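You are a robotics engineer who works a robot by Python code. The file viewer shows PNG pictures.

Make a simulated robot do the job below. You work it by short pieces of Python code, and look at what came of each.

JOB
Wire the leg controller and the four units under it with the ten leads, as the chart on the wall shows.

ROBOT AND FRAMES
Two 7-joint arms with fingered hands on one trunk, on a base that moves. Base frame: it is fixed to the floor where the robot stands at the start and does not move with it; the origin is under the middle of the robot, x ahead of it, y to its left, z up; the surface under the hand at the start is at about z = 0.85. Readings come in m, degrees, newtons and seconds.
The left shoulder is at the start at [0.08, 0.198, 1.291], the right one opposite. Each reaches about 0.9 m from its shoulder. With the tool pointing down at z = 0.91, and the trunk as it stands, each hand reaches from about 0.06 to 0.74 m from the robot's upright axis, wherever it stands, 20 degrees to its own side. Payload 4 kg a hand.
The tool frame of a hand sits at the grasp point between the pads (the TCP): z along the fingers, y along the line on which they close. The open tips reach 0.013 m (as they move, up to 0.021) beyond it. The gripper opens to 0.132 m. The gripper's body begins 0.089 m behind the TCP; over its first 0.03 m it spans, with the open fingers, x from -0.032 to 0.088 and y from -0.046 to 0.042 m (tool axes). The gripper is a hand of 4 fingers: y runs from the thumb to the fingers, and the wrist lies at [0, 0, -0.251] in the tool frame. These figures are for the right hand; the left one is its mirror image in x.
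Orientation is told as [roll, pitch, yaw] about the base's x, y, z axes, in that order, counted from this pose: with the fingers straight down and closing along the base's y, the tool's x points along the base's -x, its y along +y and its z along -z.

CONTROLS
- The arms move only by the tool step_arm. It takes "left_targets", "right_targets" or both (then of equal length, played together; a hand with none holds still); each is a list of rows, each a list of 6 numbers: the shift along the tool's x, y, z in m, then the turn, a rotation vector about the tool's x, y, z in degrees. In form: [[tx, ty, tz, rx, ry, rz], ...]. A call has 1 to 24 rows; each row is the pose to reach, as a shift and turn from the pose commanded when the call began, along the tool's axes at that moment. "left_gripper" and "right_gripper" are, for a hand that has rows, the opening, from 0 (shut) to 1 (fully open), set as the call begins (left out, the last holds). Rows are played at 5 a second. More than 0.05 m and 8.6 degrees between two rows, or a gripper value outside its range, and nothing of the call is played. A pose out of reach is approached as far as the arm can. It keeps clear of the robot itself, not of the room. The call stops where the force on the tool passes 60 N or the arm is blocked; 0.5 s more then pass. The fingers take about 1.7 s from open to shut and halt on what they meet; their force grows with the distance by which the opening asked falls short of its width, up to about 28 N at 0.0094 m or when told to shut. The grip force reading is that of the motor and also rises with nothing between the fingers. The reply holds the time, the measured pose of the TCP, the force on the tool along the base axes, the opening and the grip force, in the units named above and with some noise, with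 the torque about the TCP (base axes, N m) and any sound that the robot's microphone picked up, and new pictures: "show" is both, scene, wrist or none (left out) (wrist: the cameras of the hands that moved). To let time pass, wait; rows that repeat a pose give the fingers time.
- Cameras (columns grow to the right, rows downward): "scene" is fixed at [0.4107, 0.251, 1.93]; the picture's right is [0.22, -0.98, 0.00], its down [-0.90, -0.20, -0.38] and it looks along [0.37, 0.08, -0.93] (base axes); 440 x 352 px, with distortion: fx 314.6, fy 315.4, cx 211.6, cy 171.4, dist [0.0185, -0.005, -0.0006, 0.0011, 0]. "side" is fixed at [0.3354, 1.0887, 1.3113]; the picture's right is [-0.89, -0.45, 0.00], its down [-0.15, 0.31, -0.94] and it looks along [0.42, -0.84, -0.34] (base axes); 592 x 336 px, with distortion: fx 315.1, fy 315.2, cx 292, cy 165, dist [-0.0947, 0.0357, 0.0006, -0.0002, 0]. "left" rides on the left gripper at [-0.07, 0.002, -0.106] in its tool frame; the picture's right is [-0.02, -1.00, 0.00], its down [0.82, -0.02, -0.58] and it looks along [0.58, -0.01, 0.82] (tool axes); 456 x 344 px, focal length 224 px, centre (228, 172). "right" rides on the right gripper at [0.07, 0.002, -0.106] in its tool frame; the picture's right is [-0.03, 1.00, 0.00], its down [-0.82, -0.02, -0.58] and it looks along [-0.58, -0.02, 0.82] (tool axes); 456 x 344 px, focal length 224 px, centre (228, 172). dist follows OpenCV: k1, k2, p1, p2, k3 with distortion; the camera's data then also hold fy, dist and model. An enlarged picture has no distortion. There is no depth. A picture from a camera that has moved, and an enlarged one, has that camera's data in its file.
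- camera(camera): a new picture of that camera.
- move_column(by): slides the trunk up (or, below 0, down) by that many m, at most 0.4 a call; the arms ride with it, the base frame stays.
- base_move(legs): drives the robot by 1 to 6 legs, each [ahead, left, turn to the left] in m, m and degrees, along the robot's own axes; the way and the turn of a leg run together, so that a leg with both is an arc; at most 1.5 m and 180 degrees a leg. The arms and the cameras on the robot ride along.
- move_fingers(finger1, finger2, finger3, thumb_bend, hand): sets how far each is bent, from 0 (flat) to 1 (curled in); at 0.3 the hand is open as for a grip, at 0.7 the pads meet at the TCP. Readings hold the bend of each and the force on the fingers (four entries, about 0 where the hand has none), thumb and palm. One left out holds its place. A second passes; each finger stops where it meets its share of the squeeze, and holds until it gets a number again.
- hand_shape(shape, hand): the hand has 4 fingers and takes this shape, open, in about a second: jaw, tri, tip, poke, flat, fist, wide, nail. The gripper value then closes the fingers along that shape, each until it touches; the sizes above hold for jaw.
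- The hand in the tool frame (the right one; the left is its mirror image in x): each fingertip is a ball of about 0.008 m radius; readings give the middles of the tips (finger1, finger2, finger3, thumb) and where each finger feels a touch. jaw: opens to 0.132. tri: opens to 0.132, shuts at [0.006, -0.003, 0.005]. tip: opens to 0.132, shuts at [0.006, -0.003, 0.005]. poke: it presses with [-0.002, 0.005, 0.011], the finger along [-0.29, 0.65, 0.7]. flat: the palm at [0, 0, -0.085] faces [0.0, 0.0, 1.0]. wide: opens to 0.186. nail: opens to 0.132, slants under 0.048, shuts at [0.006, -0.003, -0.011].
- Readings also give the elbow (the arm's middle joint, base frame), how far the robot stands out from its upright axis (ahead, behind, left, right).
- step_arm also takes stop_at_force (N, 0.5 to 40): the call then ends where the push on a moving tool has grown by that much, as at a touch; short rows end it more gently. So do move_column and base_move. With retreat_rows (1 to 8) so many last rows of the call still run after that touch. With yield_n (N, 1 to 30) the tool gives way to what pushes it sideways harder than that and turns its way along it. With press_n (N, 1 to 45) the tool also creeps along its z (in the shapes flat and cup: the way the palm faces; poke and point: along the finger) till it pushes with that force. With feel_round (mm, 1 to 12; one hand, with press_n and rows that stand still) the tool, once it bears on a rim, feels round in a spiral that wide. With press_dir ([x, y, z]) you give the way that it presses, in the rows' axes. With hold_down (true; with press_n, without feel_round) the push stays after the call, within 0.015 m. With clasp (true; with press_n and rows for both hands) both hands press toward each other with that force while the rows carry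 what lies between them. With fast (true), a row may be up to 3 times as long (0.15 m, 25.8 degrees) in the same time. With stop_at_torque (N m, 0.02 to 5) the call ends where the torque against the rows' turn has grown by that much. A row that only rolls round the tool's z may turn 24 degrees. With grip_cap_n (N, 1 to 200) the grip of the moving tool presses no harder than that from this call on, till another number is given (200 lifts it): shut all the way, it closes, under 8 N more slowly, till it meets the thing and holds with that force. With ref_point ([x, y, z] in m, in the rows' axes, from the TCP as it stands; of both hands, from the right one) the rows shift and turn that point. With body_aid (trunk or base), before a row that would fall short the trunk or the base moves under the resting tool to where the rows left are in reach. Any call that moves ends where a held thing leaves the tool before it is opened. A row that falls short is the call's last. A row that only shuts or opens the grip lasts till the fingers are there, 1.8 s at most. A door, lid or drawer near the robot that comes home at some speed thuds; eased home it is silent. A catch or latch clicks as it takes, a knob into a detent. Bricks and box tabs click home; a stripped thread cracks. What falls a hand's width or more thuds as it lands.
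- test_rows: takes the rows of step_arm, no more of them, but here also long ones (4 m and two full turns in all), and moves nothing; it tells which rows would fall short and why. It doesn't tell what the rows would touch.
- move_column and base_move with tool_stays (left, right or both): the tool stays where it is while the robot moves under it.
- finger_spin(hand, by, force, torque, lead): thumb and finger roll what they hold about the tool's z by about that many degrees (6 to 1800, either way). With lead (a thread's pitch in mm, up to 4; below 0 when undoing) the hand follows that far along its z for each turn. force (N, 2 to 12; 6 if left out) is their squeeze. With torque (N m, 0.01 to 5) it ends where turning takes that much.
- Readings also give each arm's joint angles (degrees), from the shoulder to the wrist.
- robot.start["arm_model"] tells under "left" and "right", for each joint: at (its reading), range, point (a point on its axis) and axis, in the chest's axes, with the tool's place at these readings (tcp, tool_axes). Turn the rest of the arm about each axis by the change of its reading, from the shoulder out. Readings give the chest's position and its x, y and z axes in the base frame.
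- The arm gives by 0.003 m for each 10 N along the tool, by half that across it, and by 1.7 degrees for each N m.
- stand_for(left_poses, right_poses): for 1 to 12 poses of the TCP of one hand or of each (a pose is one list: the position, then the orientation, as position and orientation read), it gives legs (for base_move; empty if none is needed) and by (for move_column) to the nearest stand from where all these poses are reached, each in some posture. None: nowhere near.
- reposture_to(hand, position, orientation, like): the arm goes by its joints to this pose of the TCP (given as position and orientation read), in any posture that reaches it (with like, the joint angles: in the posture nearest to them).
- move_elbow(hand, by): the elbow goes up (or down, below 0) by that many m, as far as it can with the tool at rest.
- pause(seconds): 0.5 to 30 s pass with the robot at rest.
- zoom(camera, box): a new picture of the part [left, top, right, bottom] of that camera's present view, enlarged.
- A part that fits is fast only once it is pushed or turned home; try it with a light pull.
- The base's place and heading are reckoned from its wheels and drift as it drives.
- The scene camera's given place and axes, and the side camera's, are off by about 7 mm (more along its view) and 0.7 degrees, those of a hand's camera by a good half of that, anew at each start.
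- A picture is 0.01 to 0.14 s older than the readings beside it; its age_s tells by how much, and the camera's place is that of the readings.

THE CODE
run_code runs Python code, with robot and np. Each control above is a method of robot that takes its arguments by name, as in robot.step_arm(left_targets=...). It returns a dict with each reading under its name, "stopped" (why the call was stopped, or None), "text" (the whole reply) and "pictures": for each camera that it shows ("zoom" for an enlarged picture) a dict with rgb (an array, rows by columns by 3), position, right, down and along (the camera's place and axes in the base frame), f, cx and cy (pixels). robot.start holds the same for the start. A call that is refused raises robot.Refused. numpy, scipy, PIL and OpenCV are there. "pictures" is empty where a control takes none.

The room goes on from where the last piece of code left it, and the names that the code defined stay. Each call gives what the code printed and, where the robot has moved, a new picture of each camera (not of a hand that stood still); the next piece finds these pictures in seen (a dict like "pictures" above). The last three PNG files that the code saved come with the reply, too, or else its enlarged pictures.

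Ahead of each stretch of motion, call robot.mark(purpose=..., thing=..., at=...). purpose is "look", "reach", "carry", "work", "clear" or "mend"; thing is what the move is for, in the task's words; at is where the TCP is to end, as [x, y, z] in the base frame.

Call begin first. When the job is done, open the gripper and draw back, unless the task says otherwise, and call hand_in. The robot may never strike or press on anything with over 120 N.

Request:
begin()

```text
The code runs in /workdir/runs/start0.
clock: 0.0
left_position: [0.4782, 0.4207, 0.9849]
left_orientation: [0.0, 0.0, 0.0]
left_contact_force: [-0.2, -0.5, 0.0]
left_ft_torque: [-0.01, 0.0, 0.02]
left_opening: 0.1319
left_finger_force: 0.1
left_shape: jaw
left_bend: [0.3, 0.3, 0.3, 0.3]
left_finger forces: [0.0, 0.0, 0.0, 0.0, 0.1, 0.1]
left_fingertips: [[-0.0184, 0.0735, 0.0051], [0.0183, 0.0733, 0.0045], [0.0182, -0.0744, 0.0045], [-0.0187, -0.0736, 0.0053]]
left_joint angles: [29.4, -4.4, 93.8, 22.8, 58.9, -146.5, 119.5]
left_elbow: [0.216, 0.2763, 1.1557]
right_position: [0.6148, -0.0039, 0.9866]
right_orientation: [-0.1, 0.2, 0.0]
right_contact_force: [-0.5, 0.3, 1.3]
right_ft_torque: [0.0, 0.0, 0.0]
right_opening: 0.1319
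right_finger_force: 0.0
right_shape: jaw
right_bend: [0.3, 0.3, 0.3, 0.3]
right_finger forces: [0.0, 0.0, 0.1, 0.0, 0.0, 0.0]
right_fingertips: [[0.0175, 0.0742, 0.0049], [-0.0178, 0.0743, 0.005], [-0.0172, -0.0743, 0.0049], [0.0188, -0.0741, 0.0044]]
right_joint angles: [-19.9, 42.0, 22.8, 53.4, 105.4, 164.3, 35.4]
right_elbow: [0.3434, -0.1001, 1.1262]
trunk travel left (down, up): [-0.7, 0.14]
robot x, y, heading: [0.0014, -0.0021, 0.1]
stands out: [0.676, 0.275, 0.504, 0.283]
chest position: [0.0034, 0.0006, 1.2899]
chest axes: [[1.0, 0.0, -0.0029], [0.0, 1.0, -0.0012], [0.0029, 0.0012, 1.0]]
at 0 s; pictures: scene, right, left, side
```

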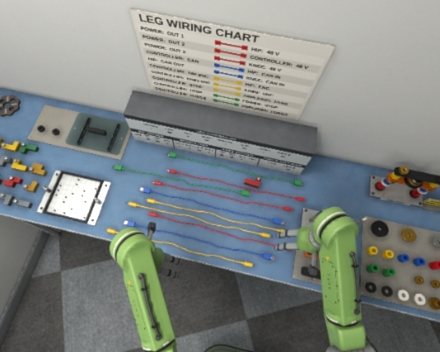

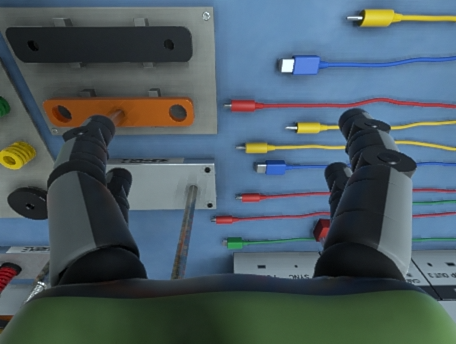

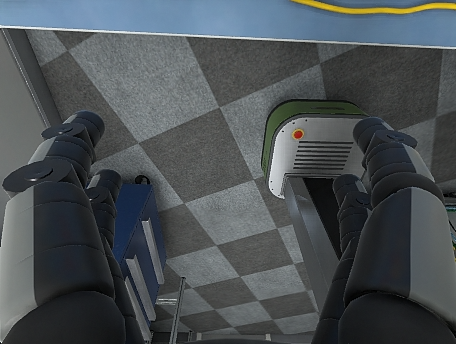

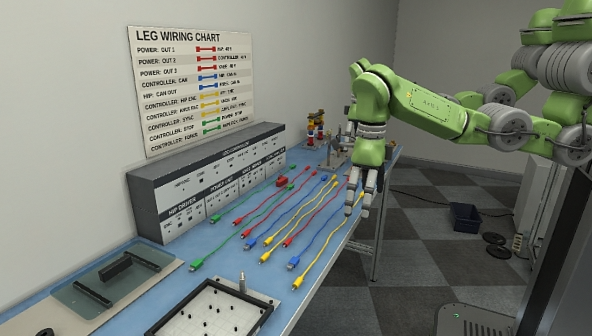

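```python
from PIL import Image
import json
def sv(p,name):
    Image.fromarray(p['rgb']).save(name)
r=robot.zoom(camera='side',box=[120,15,270,165]); p=r['pictures']['zoom']; print(p['rgb'].shape,{k:v for k,v in p.items() if k!='rgb'}); sv(p,'a.png')
r=robot.zoom(camera='scene',box=[125,0,345,130]); p=r['pictures']['zoom']; print(p['rgb'].shape); sv(p,'b.png')
r=robot.zoom(camera='side',box=[120,110,300,250]); p=r['pictures']['zoom']; print(p['rgb'].shape); sv(p,'c.png')
print(robot.start.keys())
print(robot.start['arm_model'])
```

```text
(335, 592, 3) {'position': array([0.3354, 1.0887, 1.3113]), 'right': array([-0.8937, -0.4486,  0.    ]), 'down': array([-0.1544,  0.3075, -0.9389]), 'along': array([ 0.4212, -0.8391, -0.3441]), 'f': 672.6, 'cx': 511.1, 'cy': 334.5, 'age_s': 0.12}
(351, 440, 3)
(335, 592, 3)
dict_keys(['stopped', 'text', 'clock', 'left_position', 'left_orientation', 'left_contact_force', 'left_ft_torque', 'left_opening', 'left_finger_force', 'left_shape', 'left_bend', 'left_finger forces', 'left_fingertips', 'left_joint angles', 'left_elbow', 'right_position', 'right_orientation', 'right_contact_force', 'right_ft_torque', 'right_opening', 'right_finger_force', 'right_shape', 'right_bend', 'right_finger forces', 'right_fingertips', 'right_joint angles', 'right_elbow', 'trunk travel left (down, up)', 'robot x, y, heading', 'stands out', 'chest position', 'chest axes', 'pictures', 'arm_model'])
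{'left': {'at': [29.37, -4.39, 93.81, 22.81, 58.93, -146.49, 119.53], 'range': [[-107.0, 107.0], [-66.0, 124.0], [-26.0, 95.0], [2.0, 147.0], [-164.0, 164.0], [-164.0, 164.0], [-172.0, 172.0]], 'point': [[0.076, 0.1959, 0.1006], [0.0763, 0.196, 0.0006], [0.0656, 0.1899, -0.1669], [0.2121, 0.2724, -0.1321], [0.3028, 0.3234, -0.1282], [0.4699, 0.4175, -0.0491], [0.4703, 0.4177, -0.1191]], 'axis': [[-0.0029, -0.0012, 1.0], [0.4904, -0.8715, 0.0004], [0.4904, -0.8715, 0.0004], [0.4904, -0.8715, 0.0004], [-0.8056, -0.4536, -0.3811], [-0.4302, -0.7547, 0.4953], [-0.0057, -0.0032, 1.0]], 'slides': [False, False, False, False, False, False, False], 'tcp': [0.4714, 0.4183, -0.3004], 'tool_axes': [[-1.0, 0.0007, -0.0057], [0.0007, 1.0, 0.0032], [0.0057, 0.0032, -1.0]]}, 'right': {'at': [-19.94, 41.97, 22.84, 53.44, 105.43, 164.26, 35.37], 'range': [[-107.0, 107.0], [-66.0, 124.0], [-26.0, 95.0], [2.0, 147.0], [-164.0, 164.0], [-164.0, 164.0], [-172.0, 172.0]], 'point': [[0.076, -0.1992, 0.1002], [0.0763, -0.1991, 0.0001], [0.1822, -0.1606, -0.1244], [0.3396, -0.1035, -0.1627], [0.4365, -0.0684, -0.1479], [0.608, -0.0062, -0.0492], [0.6084, -0.0061, -0.1192]], 'axis': [[0.0029, 0.0012, -1.0], [0.341, -0.9401, -0.0001], [0.341, -0.9401, -0.0001], [0.341, -0.9401, -0.0001], [0.8268, 0.2998, 0.476], [0.7085, 0.5021, -0.4959], [0.0048, 0.0016, -1.0]], 'slides': [False, False, False, False, False, False, False], 'tcp': [0.6092, -0.0058, -0.3005], 'tool_axes': [[-1.0, -0.0001, -0.0048], [-0.0001, 1.0, 0.0016], [0.0048, 0.0016, -1.0]]}}
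at 0 s; pictures: a.png, b.png, c.png
```

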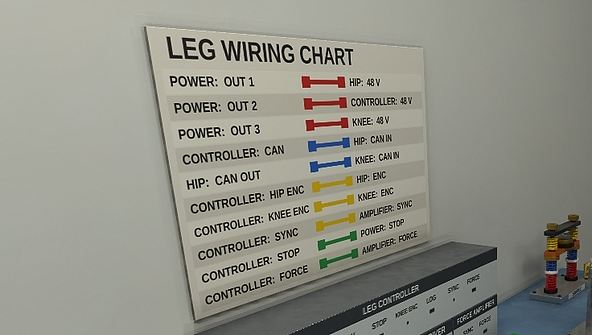

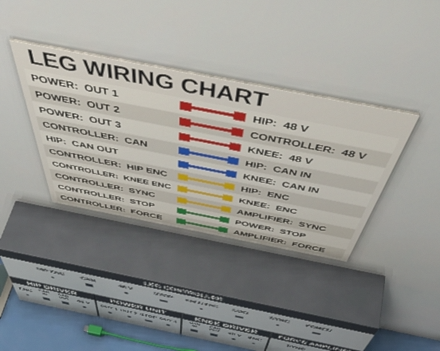

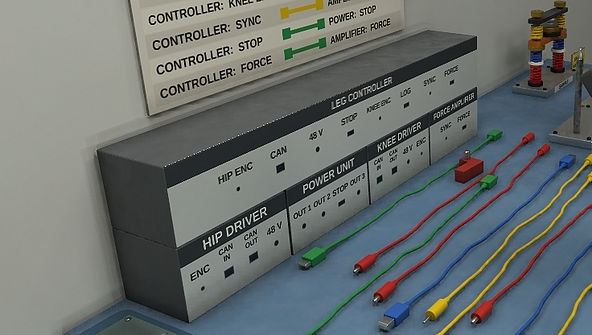

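```python
r=robot.zoom(camera='side',box=[145,155,245,245]); p=r['pictures']['zoom']; print(p['rgb'].shape,{k:v for k,v in p.items() if k!='rgb'}); sv(p,'a.png'); zs1=p
r=robot.zoom(camera='side',box=[200,125,300,210]); p=r['pictures']['zoom']; print(p['rgb'].shape); sv(p,'b.png'); zs2=p
r=robot.zoom(camera='scene',box=[95,105,325,285]); p=r['pictures']['zoom']; print(p['rgb'].shape); 
Image.fromarray(p['rgb']).resize((1320,1053),Image.BICUBIC).save('c.png')
for k,v in robot.start['pictures'].items(): print(k,{a:b for a,b in v.items() if a!='rgb'})
```

```text
(335, 592, 3) {'position': array([0.3354, 1.0887, 1.3113]), 'right': array([-0.8937, -0.4486,  0.    ]), 'down': array([-0.1544,  0.3075, -0.9389]), 'along': array([ 0.4212, -0.8391, -0.3441]), 'f': 1143.9, 'cx': 655.0, 'cy': 37.0, 'age_s': 0.12}
(335, 592, 3)
(351, 440, 3)
scene {'position': array([0.4107, 0.251 , 1.93  ]), 'right': array([ 0.22  , -0.9755,  0.    ]), 'down': array([-0.9042, -0.204 , -0.3753]), 'along': array([ 0.3661,  0.0826, -0.9269]), 'f': 314.6, 'cx': 211.6, 'cy': 171.4, 'fy': 315.4, 'dist': array([ 0.0185, -0.005 , -0.0006,  0.0011,  0.    ]), 'model': 'radial', 'age_s': 0.124}
right {'position': array([ 0.5476, -0.0024,  1.0918]), 'right': array([2.450e-02, 9.997e-01, 1.000e-04]), 'down': array([ 0.8161, -0.0201,  0.5776]), 'along': array([ 0.5774, -0.014 , -0.8163]), 'f': 223.8, 'cx': 228.0, 'cy': 172.0, 'age_s': 0.042}
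left {'position': array([0.5457, 0.4211, 1.0929]), 'right': array([ 0.0252, -0.9997, -0.001 ]), 'down': array([-0.8162, -0.0211,  0.5773]), 'along': array([-0.5772, -0.0137, -0.8165]), 'f': 223.8, 'cx': 228.0, 'cy': 172.0, 'age_s': 0.039}
side {'position': array([0.3354, 1.0887, 1.3113]), 'right': array([-0.8937, -0.4486,  0.    ]), 'down': array([-0.1544,  0.3075, -0.9389]), 'along': array([ 0.4212, -0.8391, -0.3441]), 'f': 315.1, 'cx': 292.0, 'cy': 165.0, 'fy': 315.2, 'dist': array([-0.0947,  0.0357,  0.0006, -0.0002,  0.    ]), 'model': 'radial', 'age_s': 0.12}
at 0 s; pictures: a.png, b.png, c.png
```

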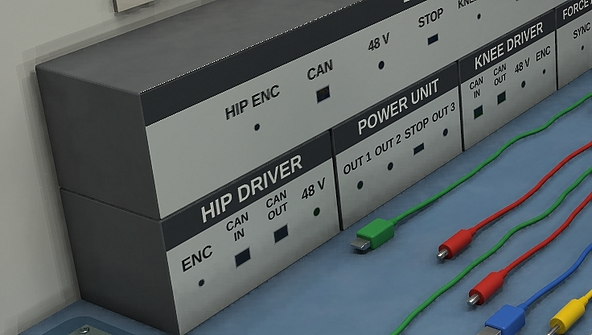

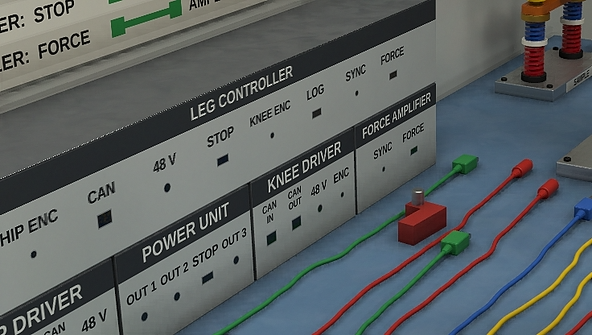

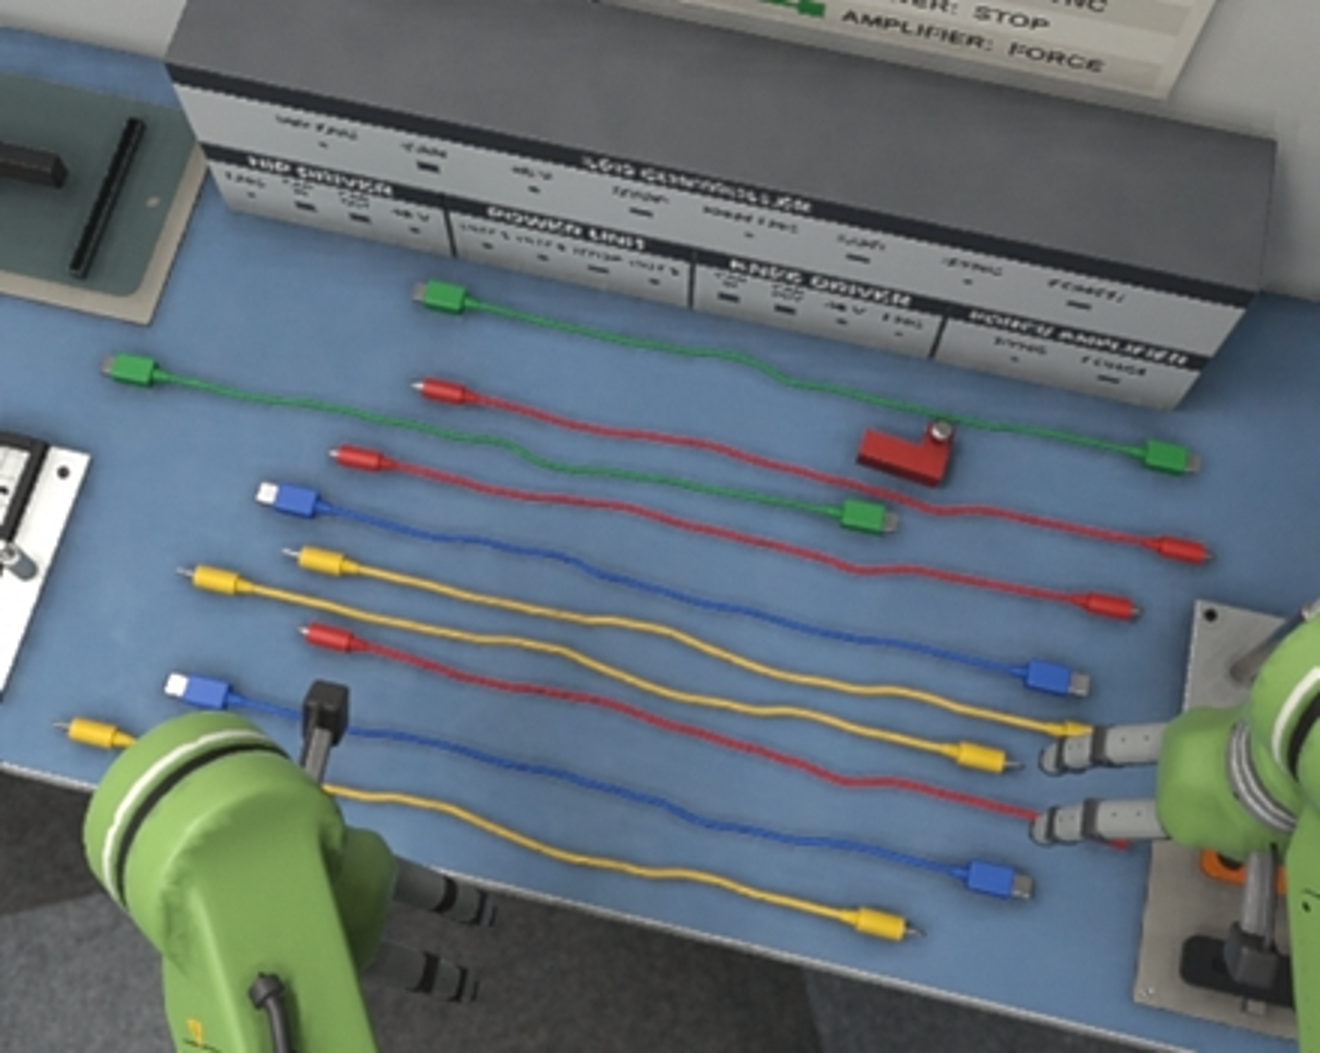

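```python
def zoom(cam,box,name=None,scale=1):
    r=robot.zoom(camera=cam,box=list(box)); p=r['pictures']['zoom']
    if name:
        im=Image.fromarray(p['rgb'])
        if scale!=1: im=im.resize((int(im.width*scale),int(im.height*scale)),Image.BICUBIC)
        im.save(name)
    return p
Z={}
Z['s1']=zoom('scene',[120,110,193,168],'a.png',2)
Z['s2']=zoom('scene',[180,120,253,178],'b.png',2)
Z['s3']=zoom('scene',[240,130,313,188],'c.png',2)
for k in Z: print(k,{a:b for a,b in Z[k].items() if a!='rgb'})
```

```text
s1 {'position': array([0.4107, 0.251 , 1.93  ]), 'right': array([ 0.22  , -0.9755,  0.    ]), 'down': array([-0.9042, -0.204 , -0.3753]), 'along': array([ 0.3661,  0.0826, -0.9269]), 'f': 1897.2, 'cx': 552.0, 'cy': 370.0, 'age_s': 0.124}
s2 {'position': array([0.4107, 0.251 , 1.93  ]), 'right': array([ 0.22  , -0.9755,  0.    ]), 'down': array([-0.9042, -0.204 , -0.3753]), 'along': array([ 0.3661,  0.0826, -0.9269]), 'f': 1897.2, 'cx': 190.4, 'cy': 310.0, 'age_s': 0.124}
s3 {'position': array([0.4107, 0.251 , 1.93  ]), 'right': array([ 0.22  , -0.9755,  0.    ]), 'down': array([-0.9042, -0.204 , -0.3753]), 'along': array([ 0.3661,  0.0826, -0.9269]), 'f': 1903.6, 'cx': -171.8, 'cy': 250.2, 'age_s': 0.124}
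at 0 s; pictures: a.png, b.png, c.png
```

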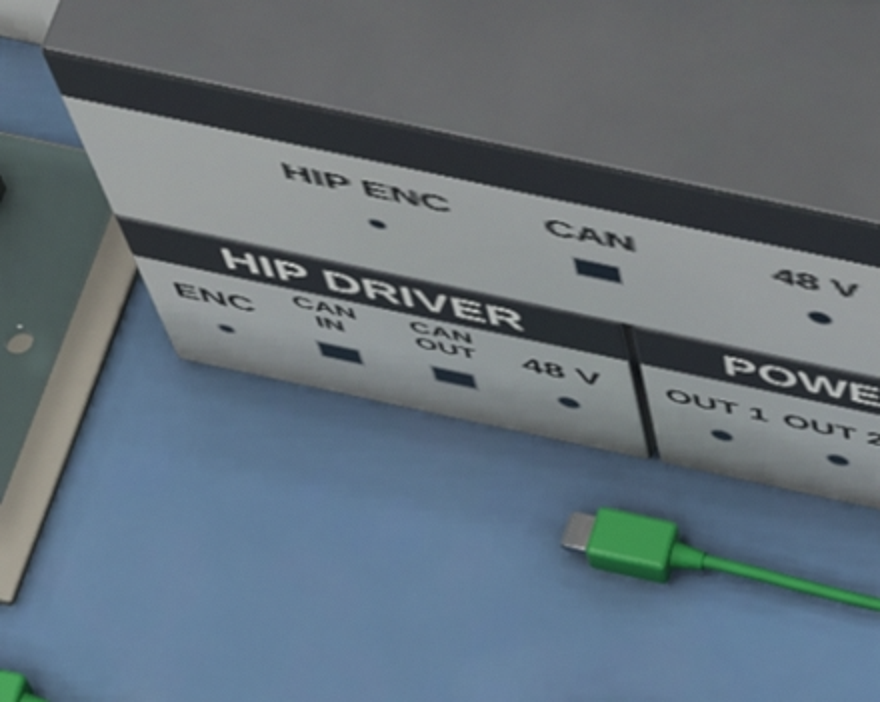

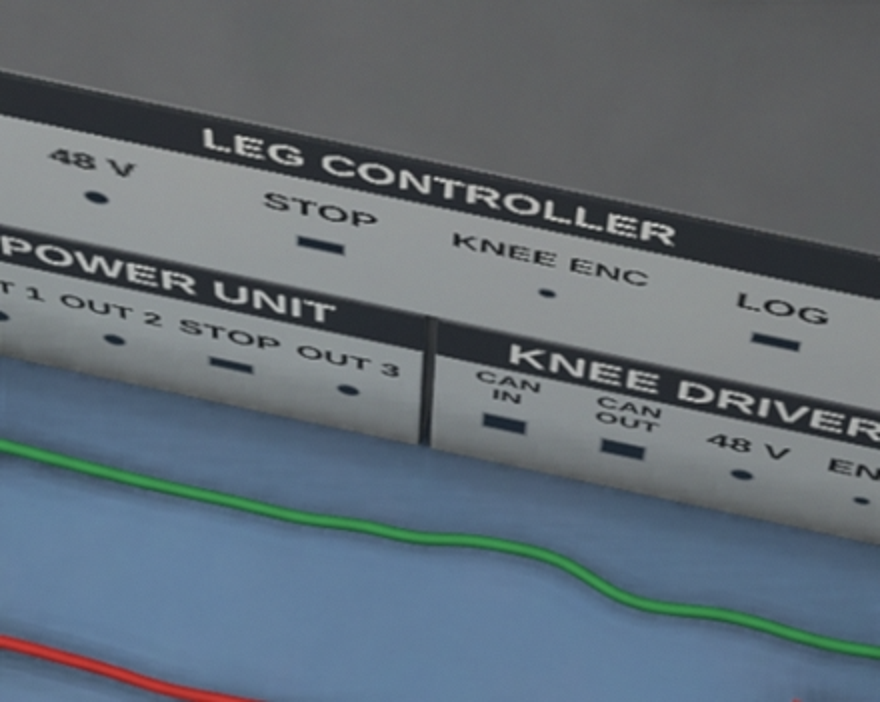

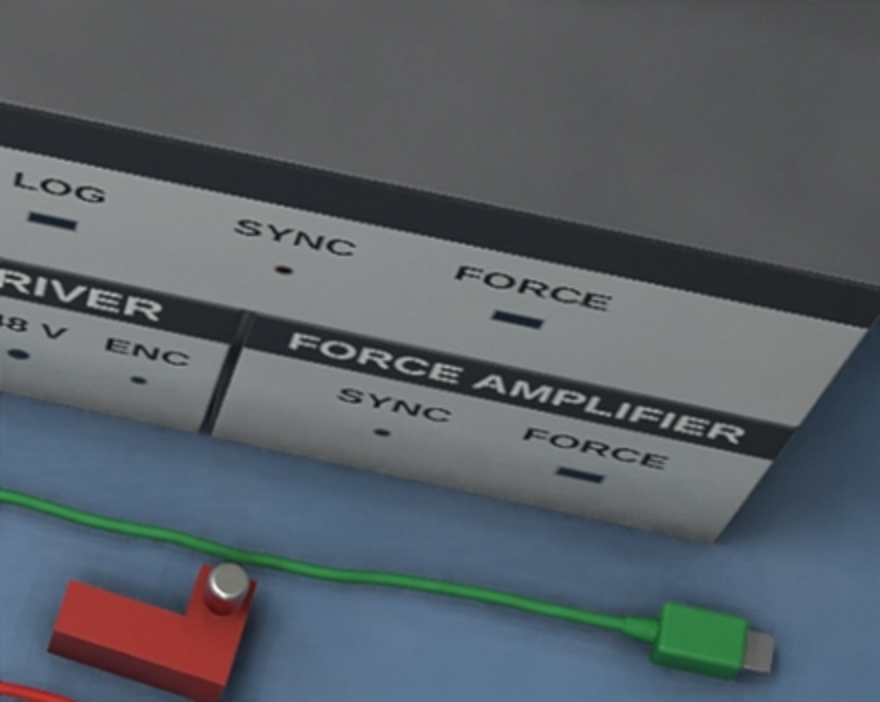

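```python
Z['d1']=zoom('side',[150,180,240,236],'a.png',2)
Z['d2']=zoom('side',[190,150,280,206],'b.png',2)
Z['d3']=zoom('side',[225,130,315,186],'c.png',2)
for k in ['d1','d2','d3']: print(k,{a:b for a,b in Z[k].items() if a!='rgb'})
```

```text
d1 {'position': array([0.3354, 1.0887, 1.3113]), 'right': array([-0.8937, -0.4486,  0.    ]), 'down': array([-0.1544,  0.3075, -0.9389]), 'along': array([ 0.4212, -0.8391, -0.3441]), 'f': 1835.1, 'cx': 870.7, 'cy': -87.9, 'age_s': 0.12}
d2 {'position': array([0.3354, 1.0887, 1.3113]), 'right': array([-0.8937, -0.4486,  0.    ]), 'down': array([-0.1544,  0.3075, -0.9389]), 'along': array([ 0.4212, -0.8391, -0.3441]), 'f': 1863.7, 'cx': 636.2, 'cy': 89.6, 'age_s': 0.12}
d3 {'position': array([0.3354, 1.0887, 1.3113]), 'right': array([-0.8937, -0.4486,  0.    ]), 'down': array([-0.1544,  0.3075, -0.9389]), 'along': array([ 0.4212, -0.8391, -0.3441]), 'f': 1875.3, 'cx': 427.6, 'cy': 209.2, 'age_s': 0.12}
at 0 s; pictures: a.png, b.png, c.png
```

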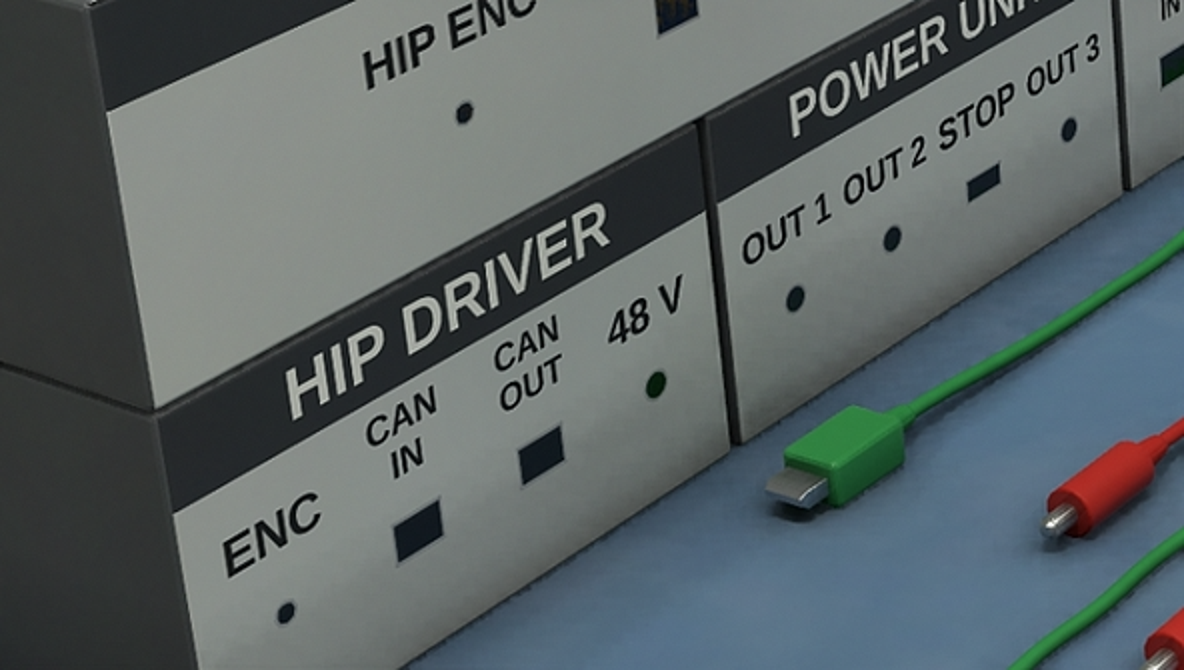

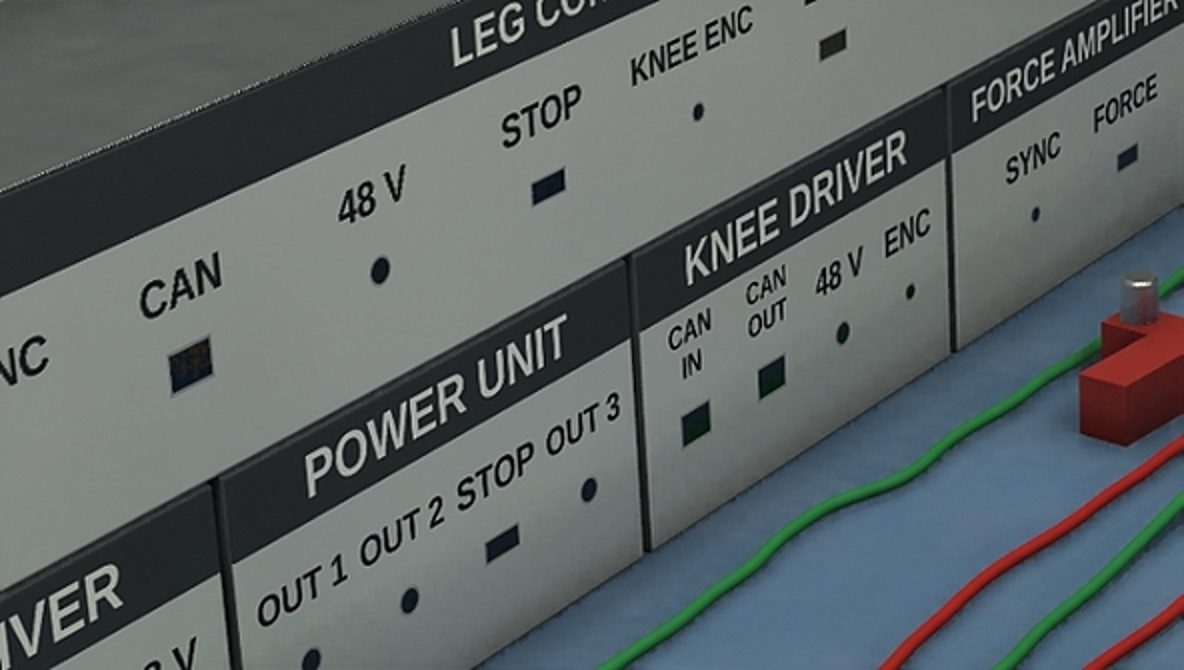

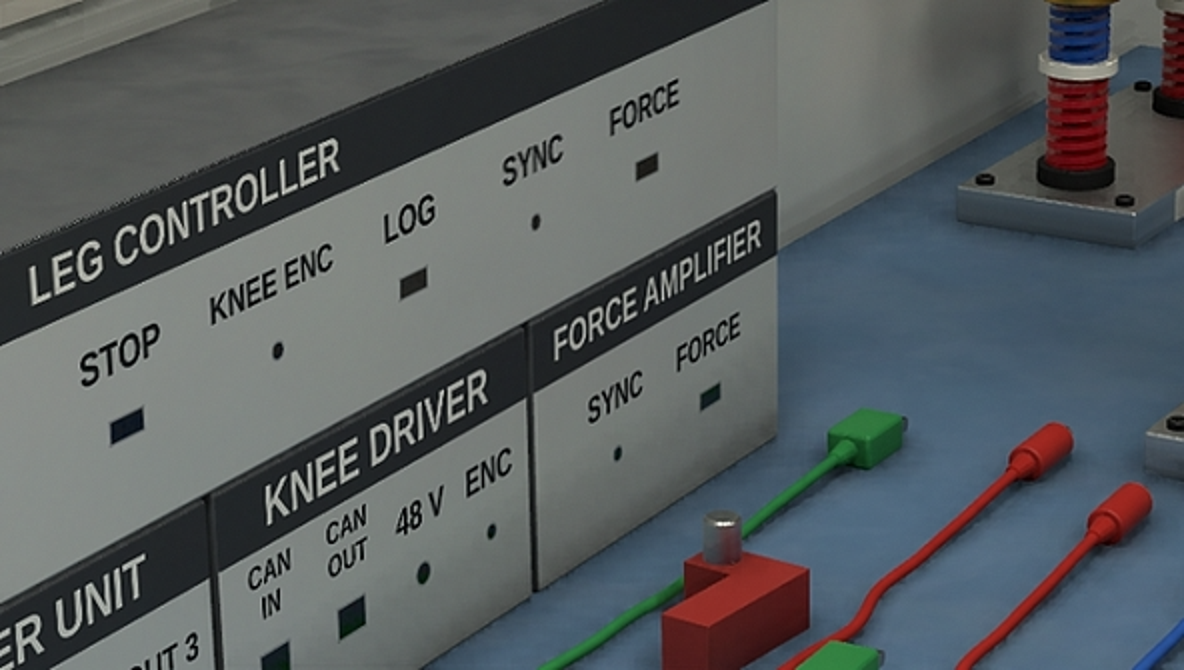

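```python
import cv2
def ray(p,u,v):
    if 'dist' in p and p.get('dist') is not None:
        K=np.array([[p['f'],0,p['cx']],[0,p.get('fy',p['f']),p['cy']],[0,0,1]])
        x,y=cv2.undistortPoints(np.array([[[u,v]]],float),K,np.array(p['dist']))[0,0]
    else:
        x=(u-p['cx'])/p['f']; y=(v-p['cy'])/p['f']
    d=p['along']+x*p['right']+y*p['down']
    return np.array(p['position'],float),d/np.linalg.norm(d)
def proj(p,X):
    d=np.asarray(X)-p['position']; z=d@p['along']
    x=(d@p['right'])/z; y=(d@p['down'])/z
    if 'dist' in p and p.get('dist') is not None:
        k1,k2,p1,p2,k3=p['dist']; r2=x*x+y*y; c=1+k1*r2+k2*r2*r2+k3*r2**3
        x,y=x*c+2*p1*x*y+p2*(r2+2*x*x), y*c+p1*(r2+2*y*y)+2*p2*x*y
    return np.array([p['cx']+p['f']*x,p['cy']+p.get('fy',p['f'])*y])
def tri(rays):
    A=np.zeros((3,3));b=np.zeros(3)
    for o,d in rays:
        M=np.eye(3)-np.outer(d,d);A+=M;b+=M@o
    X=np.linalg.solve(A,b)
    return X,[np.linalg.norm((np.eye(3)-np.outer(d,d))@(X-o)) for o,d in rays]
def onz(p,u,v,z):
    o,d=ray(p,u,v); return o+d*(z-o[2])/d[2]
def blob(p,u,v,w=9,h=None):
    h=h or w
    g=p['rgb'].astype(float).mean(2)
    u0,v0=int(round(u)),int(round(v))
    x0,y0=max(u0-w,0),max(v0-h,0)
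    s=g[y0:v0+h+1,x0:u0+w+1]
    bg=np.percentile(s,80); lo=np.percentile(s,1)
    m=(s<(bg+lo)/2).astype(np.uint8)
    n,l=cv2.connectedComponents(m)
    lab=l[v0-y0,u0-x0]
    mm=cv2.dilate((l==lab).astype(np.uint8),np.ones((3,3)))>0
    wt=np.clip((bg-s)/(bg-lo),0,0.7)*mm
    yy,xx=np.mgrid[:s.shape[0],:s.shape[1]]
    return x0+(wt*xx).sum()/wt.sum(), y0+(wt*yy).sum()/wt.sum()
obs={
'C_HIPENC':[('s1',377,224),('d1',464,113)],
'C_CAN':[('s1',598,270),('d2',191,366)],
'C_48':[('s1',820,318),('d2',380,270)],
'C_STOP':[('s2',321,245),('d2',548,187)],
'C_KNEEENC':[('s2',547,293),('d2',698,112)],
'C_LOG':[('s2',776,342),('d3',413,283)],
'C_SYNC':[('s3',284,270),('d3',536,222)],
'C_FORCE':[('s3',518,320),('d3',647,166)],
'H_ENC':[('s1',227,328),('d1',286,613)],
'H_IN':[('s1',340,353),('d1',418,531)],
'H_OUT':[('s1',455,377),('d1',541,455)],
'H_48':[('s1',569,402),('d1',656,384)],
'P_1':[('s1',722,435),('d1',795,298)],
'P_2':[('s1',838,460),('d1',892,238)],
'P_STOP':[('s2',231,365),('d2',503,543)],
'P_3':[('s2',348,390),('d2',589,490)],
'K_IN':[('s2',504,424),('d2',696,424)],
'K_OUT':[('s2',623,449),('d2',771,377)],
'K_48':[('s2',742,475),('d2',843,333)],
'K_ENC':[('s3',139,380),('d2',910,291)],
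'A_SYNC':[('s3',382,433),('d3',618,453)],
'A_FORCE':[('s3',580,475),('d3',710,396)],
}
S0={};SR={}
for k,o in obs.items():
    rs=[]
    for n,u,v in o:
        uu,vv=blob(Z[n],u/2-.25,v/2-.25,20 if n[0]=='d' else 17, 20 if n[0]=='d' else 10)
        rs.append(ray(Z[n],uu,vv))
    X,e=tri(rs); S0[k]=X; SR[k]=rs
    print(k,X.round(4),np.round(e,4))
```

```text
C_HIPENC [0.8958 0.5736 0.9841] [0.0022 0.0022]
C_CAN [0.8955 0.5086 0.9838] [0.0025 0.0025]
C_48 [0.895  0.4434 0.9836] [0.0027 0.0027]
C_STOP [0.8945 0.3784 0.9836] [0.0029 0.0029]
C_KNEEENC [0.8939 0.3133 0.9836] [0.003 0.003]
C_LOG [0.8931 0.2483 0.9837] [0.0031 0.0031]
C_SYNC [0.8923 0.1835 0.9839] [0.0031 0.0031]
C_FORCE [0.8915 0.1187 0.9841] [0.0031 0.0031]
H_ENC [0.8948 0.6378 0.8975] [0.0026 0.0026]
H_IN [0.8947 0.6014 0.8973] [0.0027 0.0027]
H_OUT [0.8946 0.565  0.897 ] [0.0029 0.0029]
H_48 [0.8943 0.5285 0.8968] [0.003 0.003]
P_1 [0.894  0.4803 0.8966] [0.0031 0.0031]
P_2 [0.8939 0.4438 0.8965] [0.0033 0.0033]
P_STOP [0.8936 0.4074 0.8962] [0.0034 0.0034]
P_3 [0.8934 0.371  0.8962] [0.0034 0.0034]
K_IN [0.893  0.3227 0.8961] [0.0036 0.0036]
K_OUT [0.8926 0.2864 0.8961] [0.0036 0.0036]
K_48 [0.8923 0.25   0.8962] [0.0037 0.0037]
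K_ENC [0.8919 0.2137 0.8962] [0.0037 0.0037]
A_SYNC [0.8909 0.1405 0.8965] [0.0036 0.0036]
A_FORCE [0.8903 0.0816 0.8966] [0.0036 0.0036]
at 0 s; pictures: none, as the robot has not moved
```

```python
Z['p1']=zoom('scene',[108,148,181,206],'a.png',2)
Z['p2']=zoom('scene',[98,190,171,248],'b.png',2)
Z['p3']=zoom('scene',[232,168,305,226],'c.png',2)
Z['p4']=zoom('scene',[228,212,301,270])
```

```text
at 0 s; pictures: a.png, b.png, c.png
```

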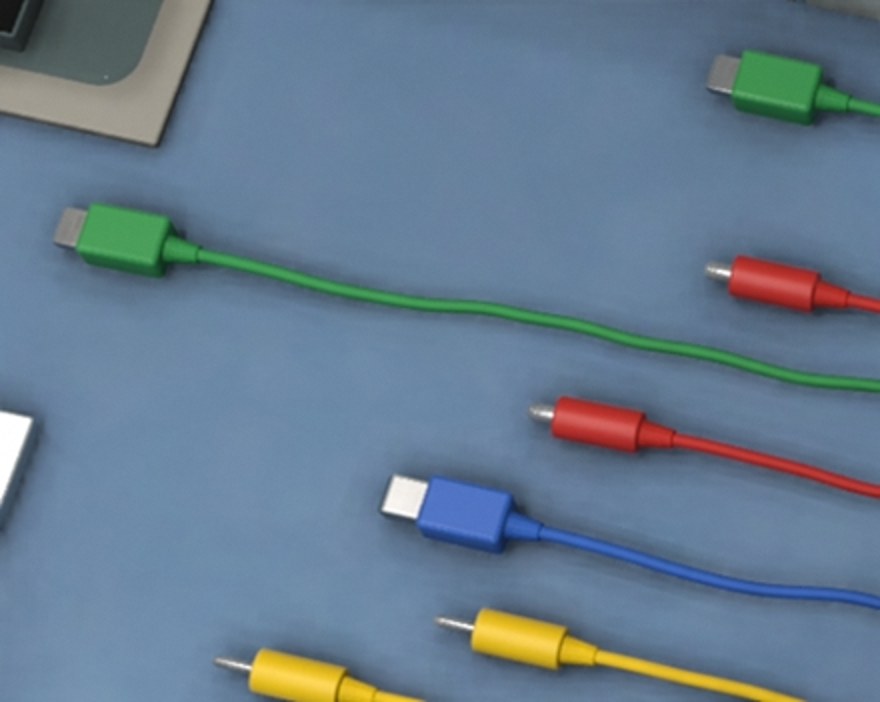

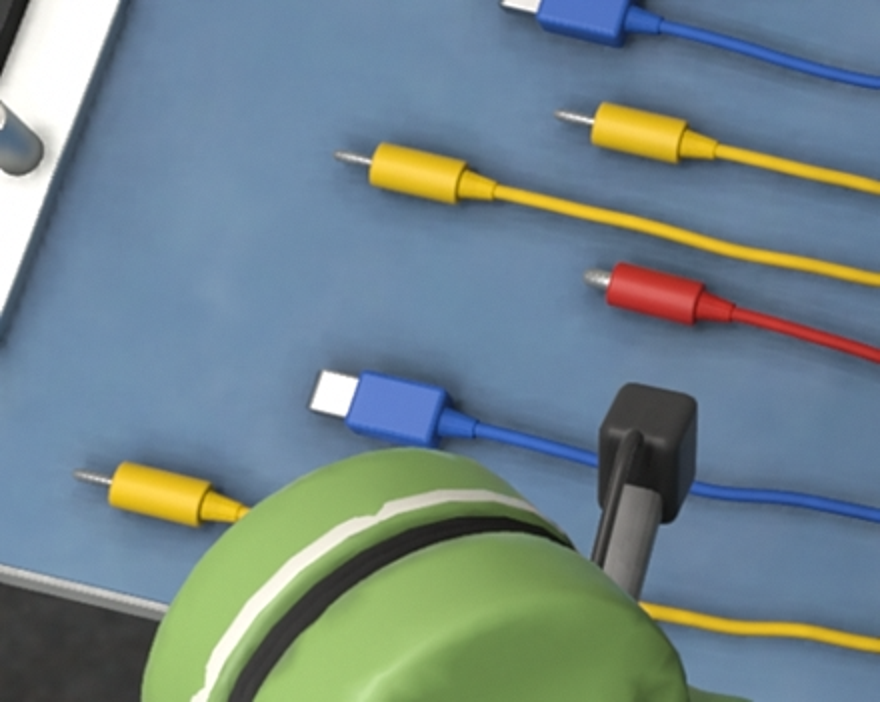

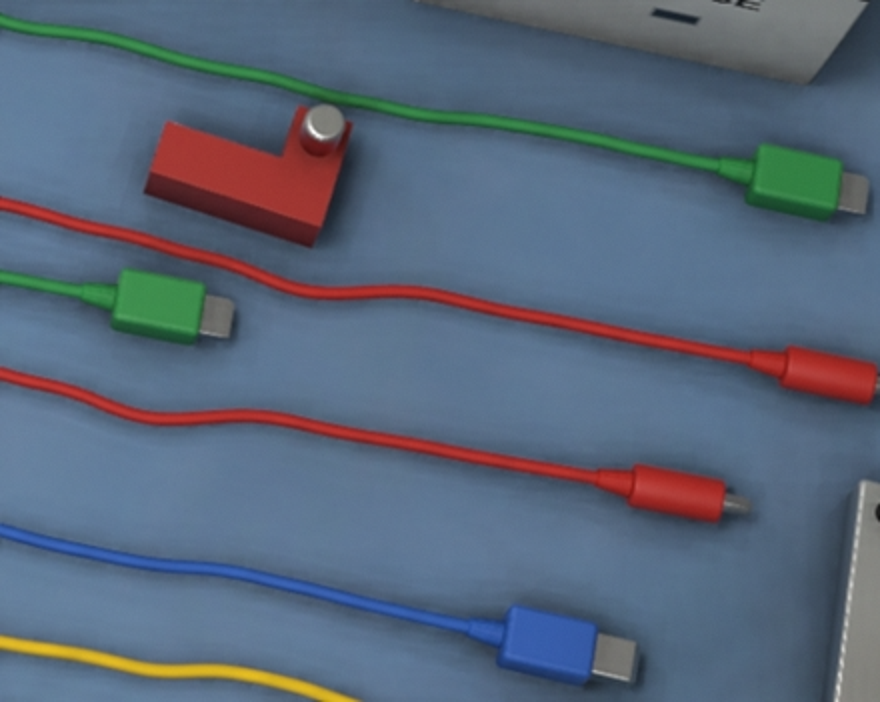

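```python
Image.fromarray(Z['p4']['rgb']).resize((880,702),Image.BICUBIC).save('a.png')
Z['q1']=zoom('side',[180,205,279,275],'b.png',2)
Z['q2']=zoom('side',[230,232,329,295],'c.png',2)
Z['q3']=zoom('side',[270,155,369,211])
```

```text
at 0 s; pictures: a.png, b.png, c.png
```

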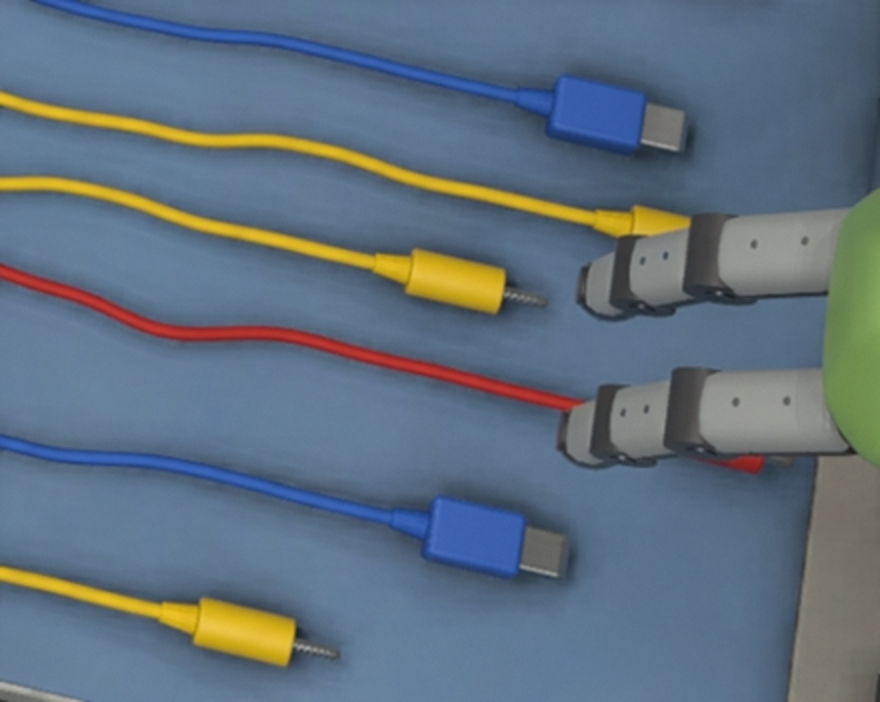

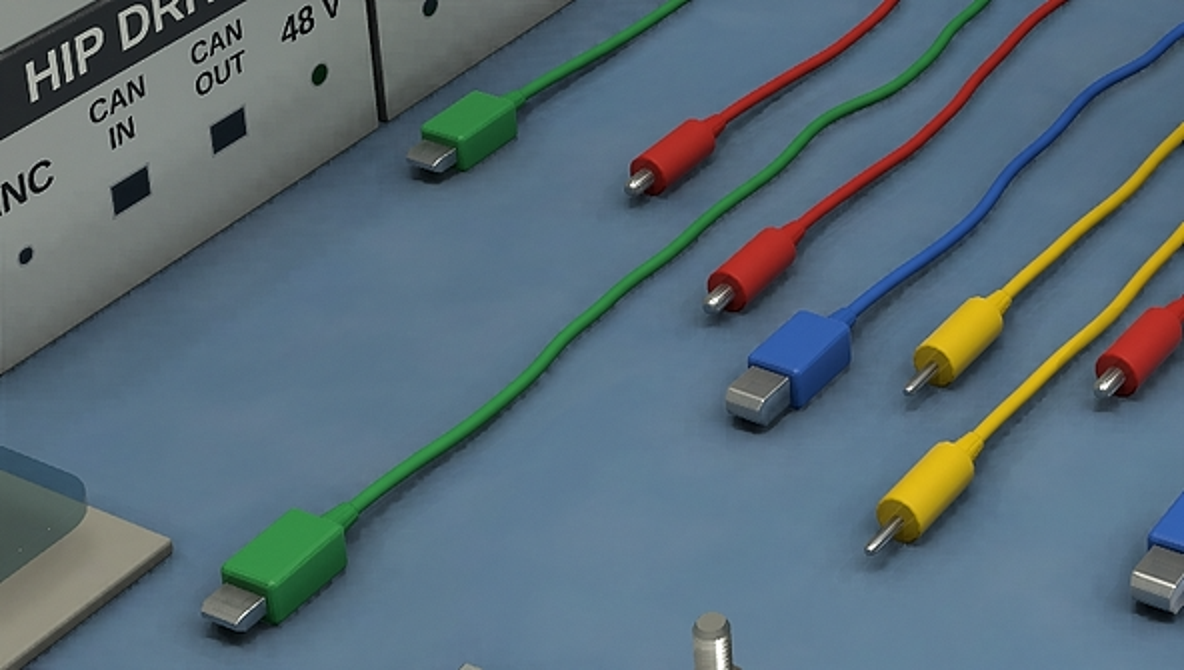

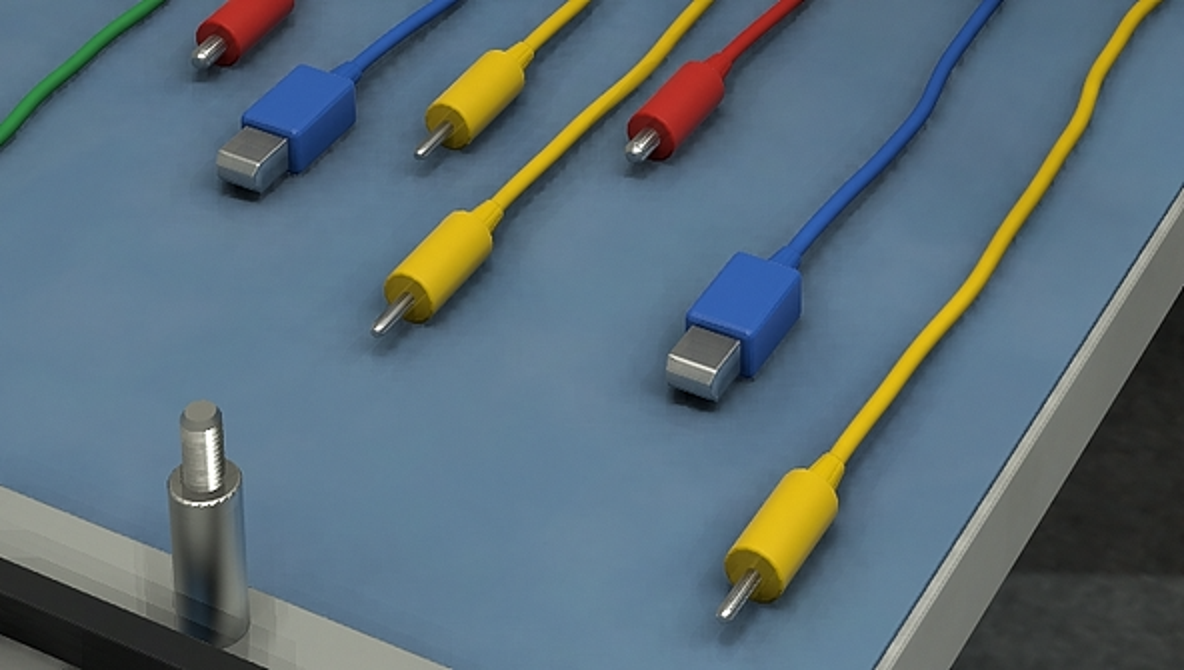

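```python
def R2(n,u,v): return ray(Z[n],u/2-.25,v/2-.25)
pts={
'G1L_tip':[('p1',710,74),('q1',422,165)],
'G2L_tip':[('p1',57,228),('q1',222,620)],
'R1L_tip':[('p1',707,269),('q1',630,191)],
'R2L_tip':[('p1',531,411),('q1',709,307)],
'B1L_tip':[('p1',386,498),('q1',744,408)],
'Y1L_tip':[('p1',436,620),('q1',908,392)],
'Y2L_tip':[('p1',216,661),('q1',868,551)],
'R3L_tip':[('p2',586,277),('q2',632,157)],
'B2L_tip':[('p2',314,392),('q2',690,383)],
'Y3L_tip':[('p2',75,474),('q2',721,616)],
'G1L_topFL':[('p1',744,51),('q1',422,126)],
'G1L_topFR':[('p1',733,104),('q1',462,139)],
'G2L_topFL':[('p1',90,206),('q1',222,566)],
'G2L_topFR':[('p1',77,256),('q1',274,587)],
'B1L_topFL':[('p1',432,477),('q1',750,354)],
'B1L_topFR':[('p1',418,527),('q1',799,372)],
'peg':[('s3',228,581),('d3',722,518)],
}
for k,o in pts.items():
    X,e=tri([R2(*a) for a in o]); print(k,X.round(4),np.round(e,4))
```

```text
G1L_tip [0.8627 0.5239 0.8728] [0.0032 0.0032]
G2L_tip [0.7688 0.7019 0.8745] [0.0029 0.0029]
R1L_tip [0.8006 0.5073 0.872 ] [0.0034 0.0034]
R2L_tip [0.7455 0.546  0.872 ] [0.0037 0.0037]
B1L_tip [0.7103 0.5798 0.8723] [0.0042 0.0042]
Y1L_tip [0.6778 0.5543 0.8714] [0.004 0.004]
Y2L_tip [0.6522 0.6128 0.8717] [0.0043 0.0043]
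R3L_tip [0.6339 0.5318 0.8707] [0.0043 0.0043]
B2L_tip [0.5852 0.5968 0.8712] [0.0045 0.0045]
Y3L_tip [0.5487 0.6543 0.8721] [0.0049 0.0049]
G1L_topFL [0.87   0.5144 0.8789] [0.0033 0.0033]
G1L_topFR [0.854  0.5138 0.8778] [0.0048 0.0048]
G2L_topFL [0.7764 0.6926 0.8798] [0.0033 0.0033]
G2L_topFR [0.761  0.6918 0.8787] [0.0039 0.0039]
B1L_topFL [0.7175 0.5666 0.8782] [0.0038 0.0038]
B1L_topFR [0.7024 0.5664 0.8772] [0.0041 0.0041]
peg [0.8339 0.177  0.898 ] [0.0035 0.0035]
at 0 s; pictures: none, as the robot has not moved
```

```python
def T2(n,u,v,z=0.872): return onz(Z[n],u/2-.25,v/2-.25,z)
pl={'G1L':('p1',710,74,847,103),'G2L':('p1',57,228,197,255),'R1L':('p1',707,269,847,298),'R2L':('p1',531,411,672,438),'B1L':('p1',386,498,540,531),'Y1L':('p1',436,620,595,657),
'Y2L':('p2',336,155,495,191),'R3L':('p2',586,277,733,313),'B2L':('p2',314,392,474,428),'Y3L':('p2',75,474,245,513),
'G1R':('p3',868,196,721,165),'G2R':('p3',233,320,82,291),'R1R':('p3',900,392,751,358),'R2R':('p3',750,507,598,478),'B1R':('p3',637,663,470,626),
'Y2R':('p4',548,301,375,262),'B2R':('p4',568,556,392,518),'Y3R':('p4',340,654,161,611)}
for k,(n,a,b,c,d) in pl.items():
    t=T2(n,a,b);r_=T2(n,c,d); print(k,t.round(4),r_.round(4),round(np.linalg.norm(t-r_),4),round(np.degrees(np.arctan2(*(t-r_)[[1,0]])),1))
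print('panel bottom',T2('s1',181,357,0.865),T2('s3',716,541,0.865))
print('block',[T2('p3',*a,0.885).round(3) for a in [(166,122),(150,172),(318,226),(352,125),(298,107)]])
sc=robot.start['pictures']['scene']
for n,(u,v) in {'edge1':(0,213),'edge2':(300,283),'edge3':(440,312),'plateR1':(303,208),'plateR2':(293,277),'plateL':(110,181),'plateL2':(95,224),'mat':(122,160)}.items(): print(n,onz(sc,u,v,0.865).round(3))
# panel top
X,e=tri([R2('s1',46,50),R2('d1',91,8)]);print(X,e)
X,e=tri([R2('s1',119,216),R2('d1',156,413)]);print(X,e)
```

```text
G1L [0.8599 0.5225 0.872 ] [0.8597 0.4788 0.872 ] 0.0437 89.7
G2L [0.7669 0.7012 0.872 ] [0.7678 0.6571 0.872 ] 0.0442 91.2
R1L [0.7972 0.5057 0.872 ] [0.7974 0.4621 0.872 ] 0.0436 90.2
R2L [0.7419 0.5443 0.872 ] [0.7429 0.5011 0.872 ] 0.0432 91.3
B1L [0.7063 0.578  0.872 ] [0.7065 0.5308 0.872 ] 0.0471 90.2
Y1L [0.6738 0.5525 0.872 ] [0.6732 0.5043 0.872 ] 0.0482 89.3
Y2L [0.6482 0.6111 0.872 ] [0.648 0.563 0.872] 0.0481 89.8
R3L [0.6294 0.5299 0.872 ] [0.6286 0.4861 0.872 ] 0.0439 88.9
B2L [0.5807 0.5949 0.872 ] [0.5809 0.5478 0.872 ] 0.0472 90.2
Y3L [0.5439 0.6527 0.872 ] [0.544  0.6027 0.872 ] 0.05 90.1
G1R [0.8532 0.0135 0.872 ] [0.8534 0.0571 0.872 ] 0.0436 -90.2
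G2R [0.7741 0.1898 0.872 ] [0.7732 0.2344 0.872 ] 0.0446 -88.8
R1R [ 0.7951 -0.0023  0.872 ] [0.7958 0.041  0.872 ] 0.0433 -91.0
R2R [0.7514 0.0358 0.872 ] [0.7503 0.0794 0.872 ] 0.0436 -88.6
B1R [0.6994 0.0612 0.872 ] [0.6995 0.1087 0.872 ] 0.0475 -90.2
Y2R [0.6443 0.0921 0.872 ] [0.6444 0.1406 0.872 ] 0.0485 -90.1
B2R [0.5775 0.0766 0.872 ] [0.5769 0.1247 0.872 ] 0.048 -89.3
Y3R [0.5388 0.1324 0.872 ] [0.5392 0.1812 0.872 ] 0.0488 -90.5
panel bottom [0.89463066 0.65909318 0.865     ] [0.88868336 0.03257001 0.865     ]
block [array([0.825, 0.22 , 0.885]), array([0.809, 0.222, 0.885]), array([0.803, 0.171, 0.885]), array([0.837, 0.167, 0.885]), array([0.839, 0.183, 0.885])]
edge1 [0.52  1.024 0.865]
edge2 [ 0.52  -0.013  0.865]
edge3 [ 0.533 -0.438  0.865]
plateR1 [0.768 0.005 0.865]
plateR2 [0.533 0.011 0.865]
plateL [0.714 0.695 0.865]
plateL2 [0.555 0.692 0.865]
mat [0.803 0.68  0.865]
[0.89829401 0.6580791  1.04023042] [np.float64(0.0013292598436682), np.float64(0.0013292598436683652)]
[0.89692546 0.65875422 0.95412899] [np.float64(0.0023410292000945266), np.float64(0.0023410292000948206)]
at 0 s; pictures: none, as the robot has not moved
```

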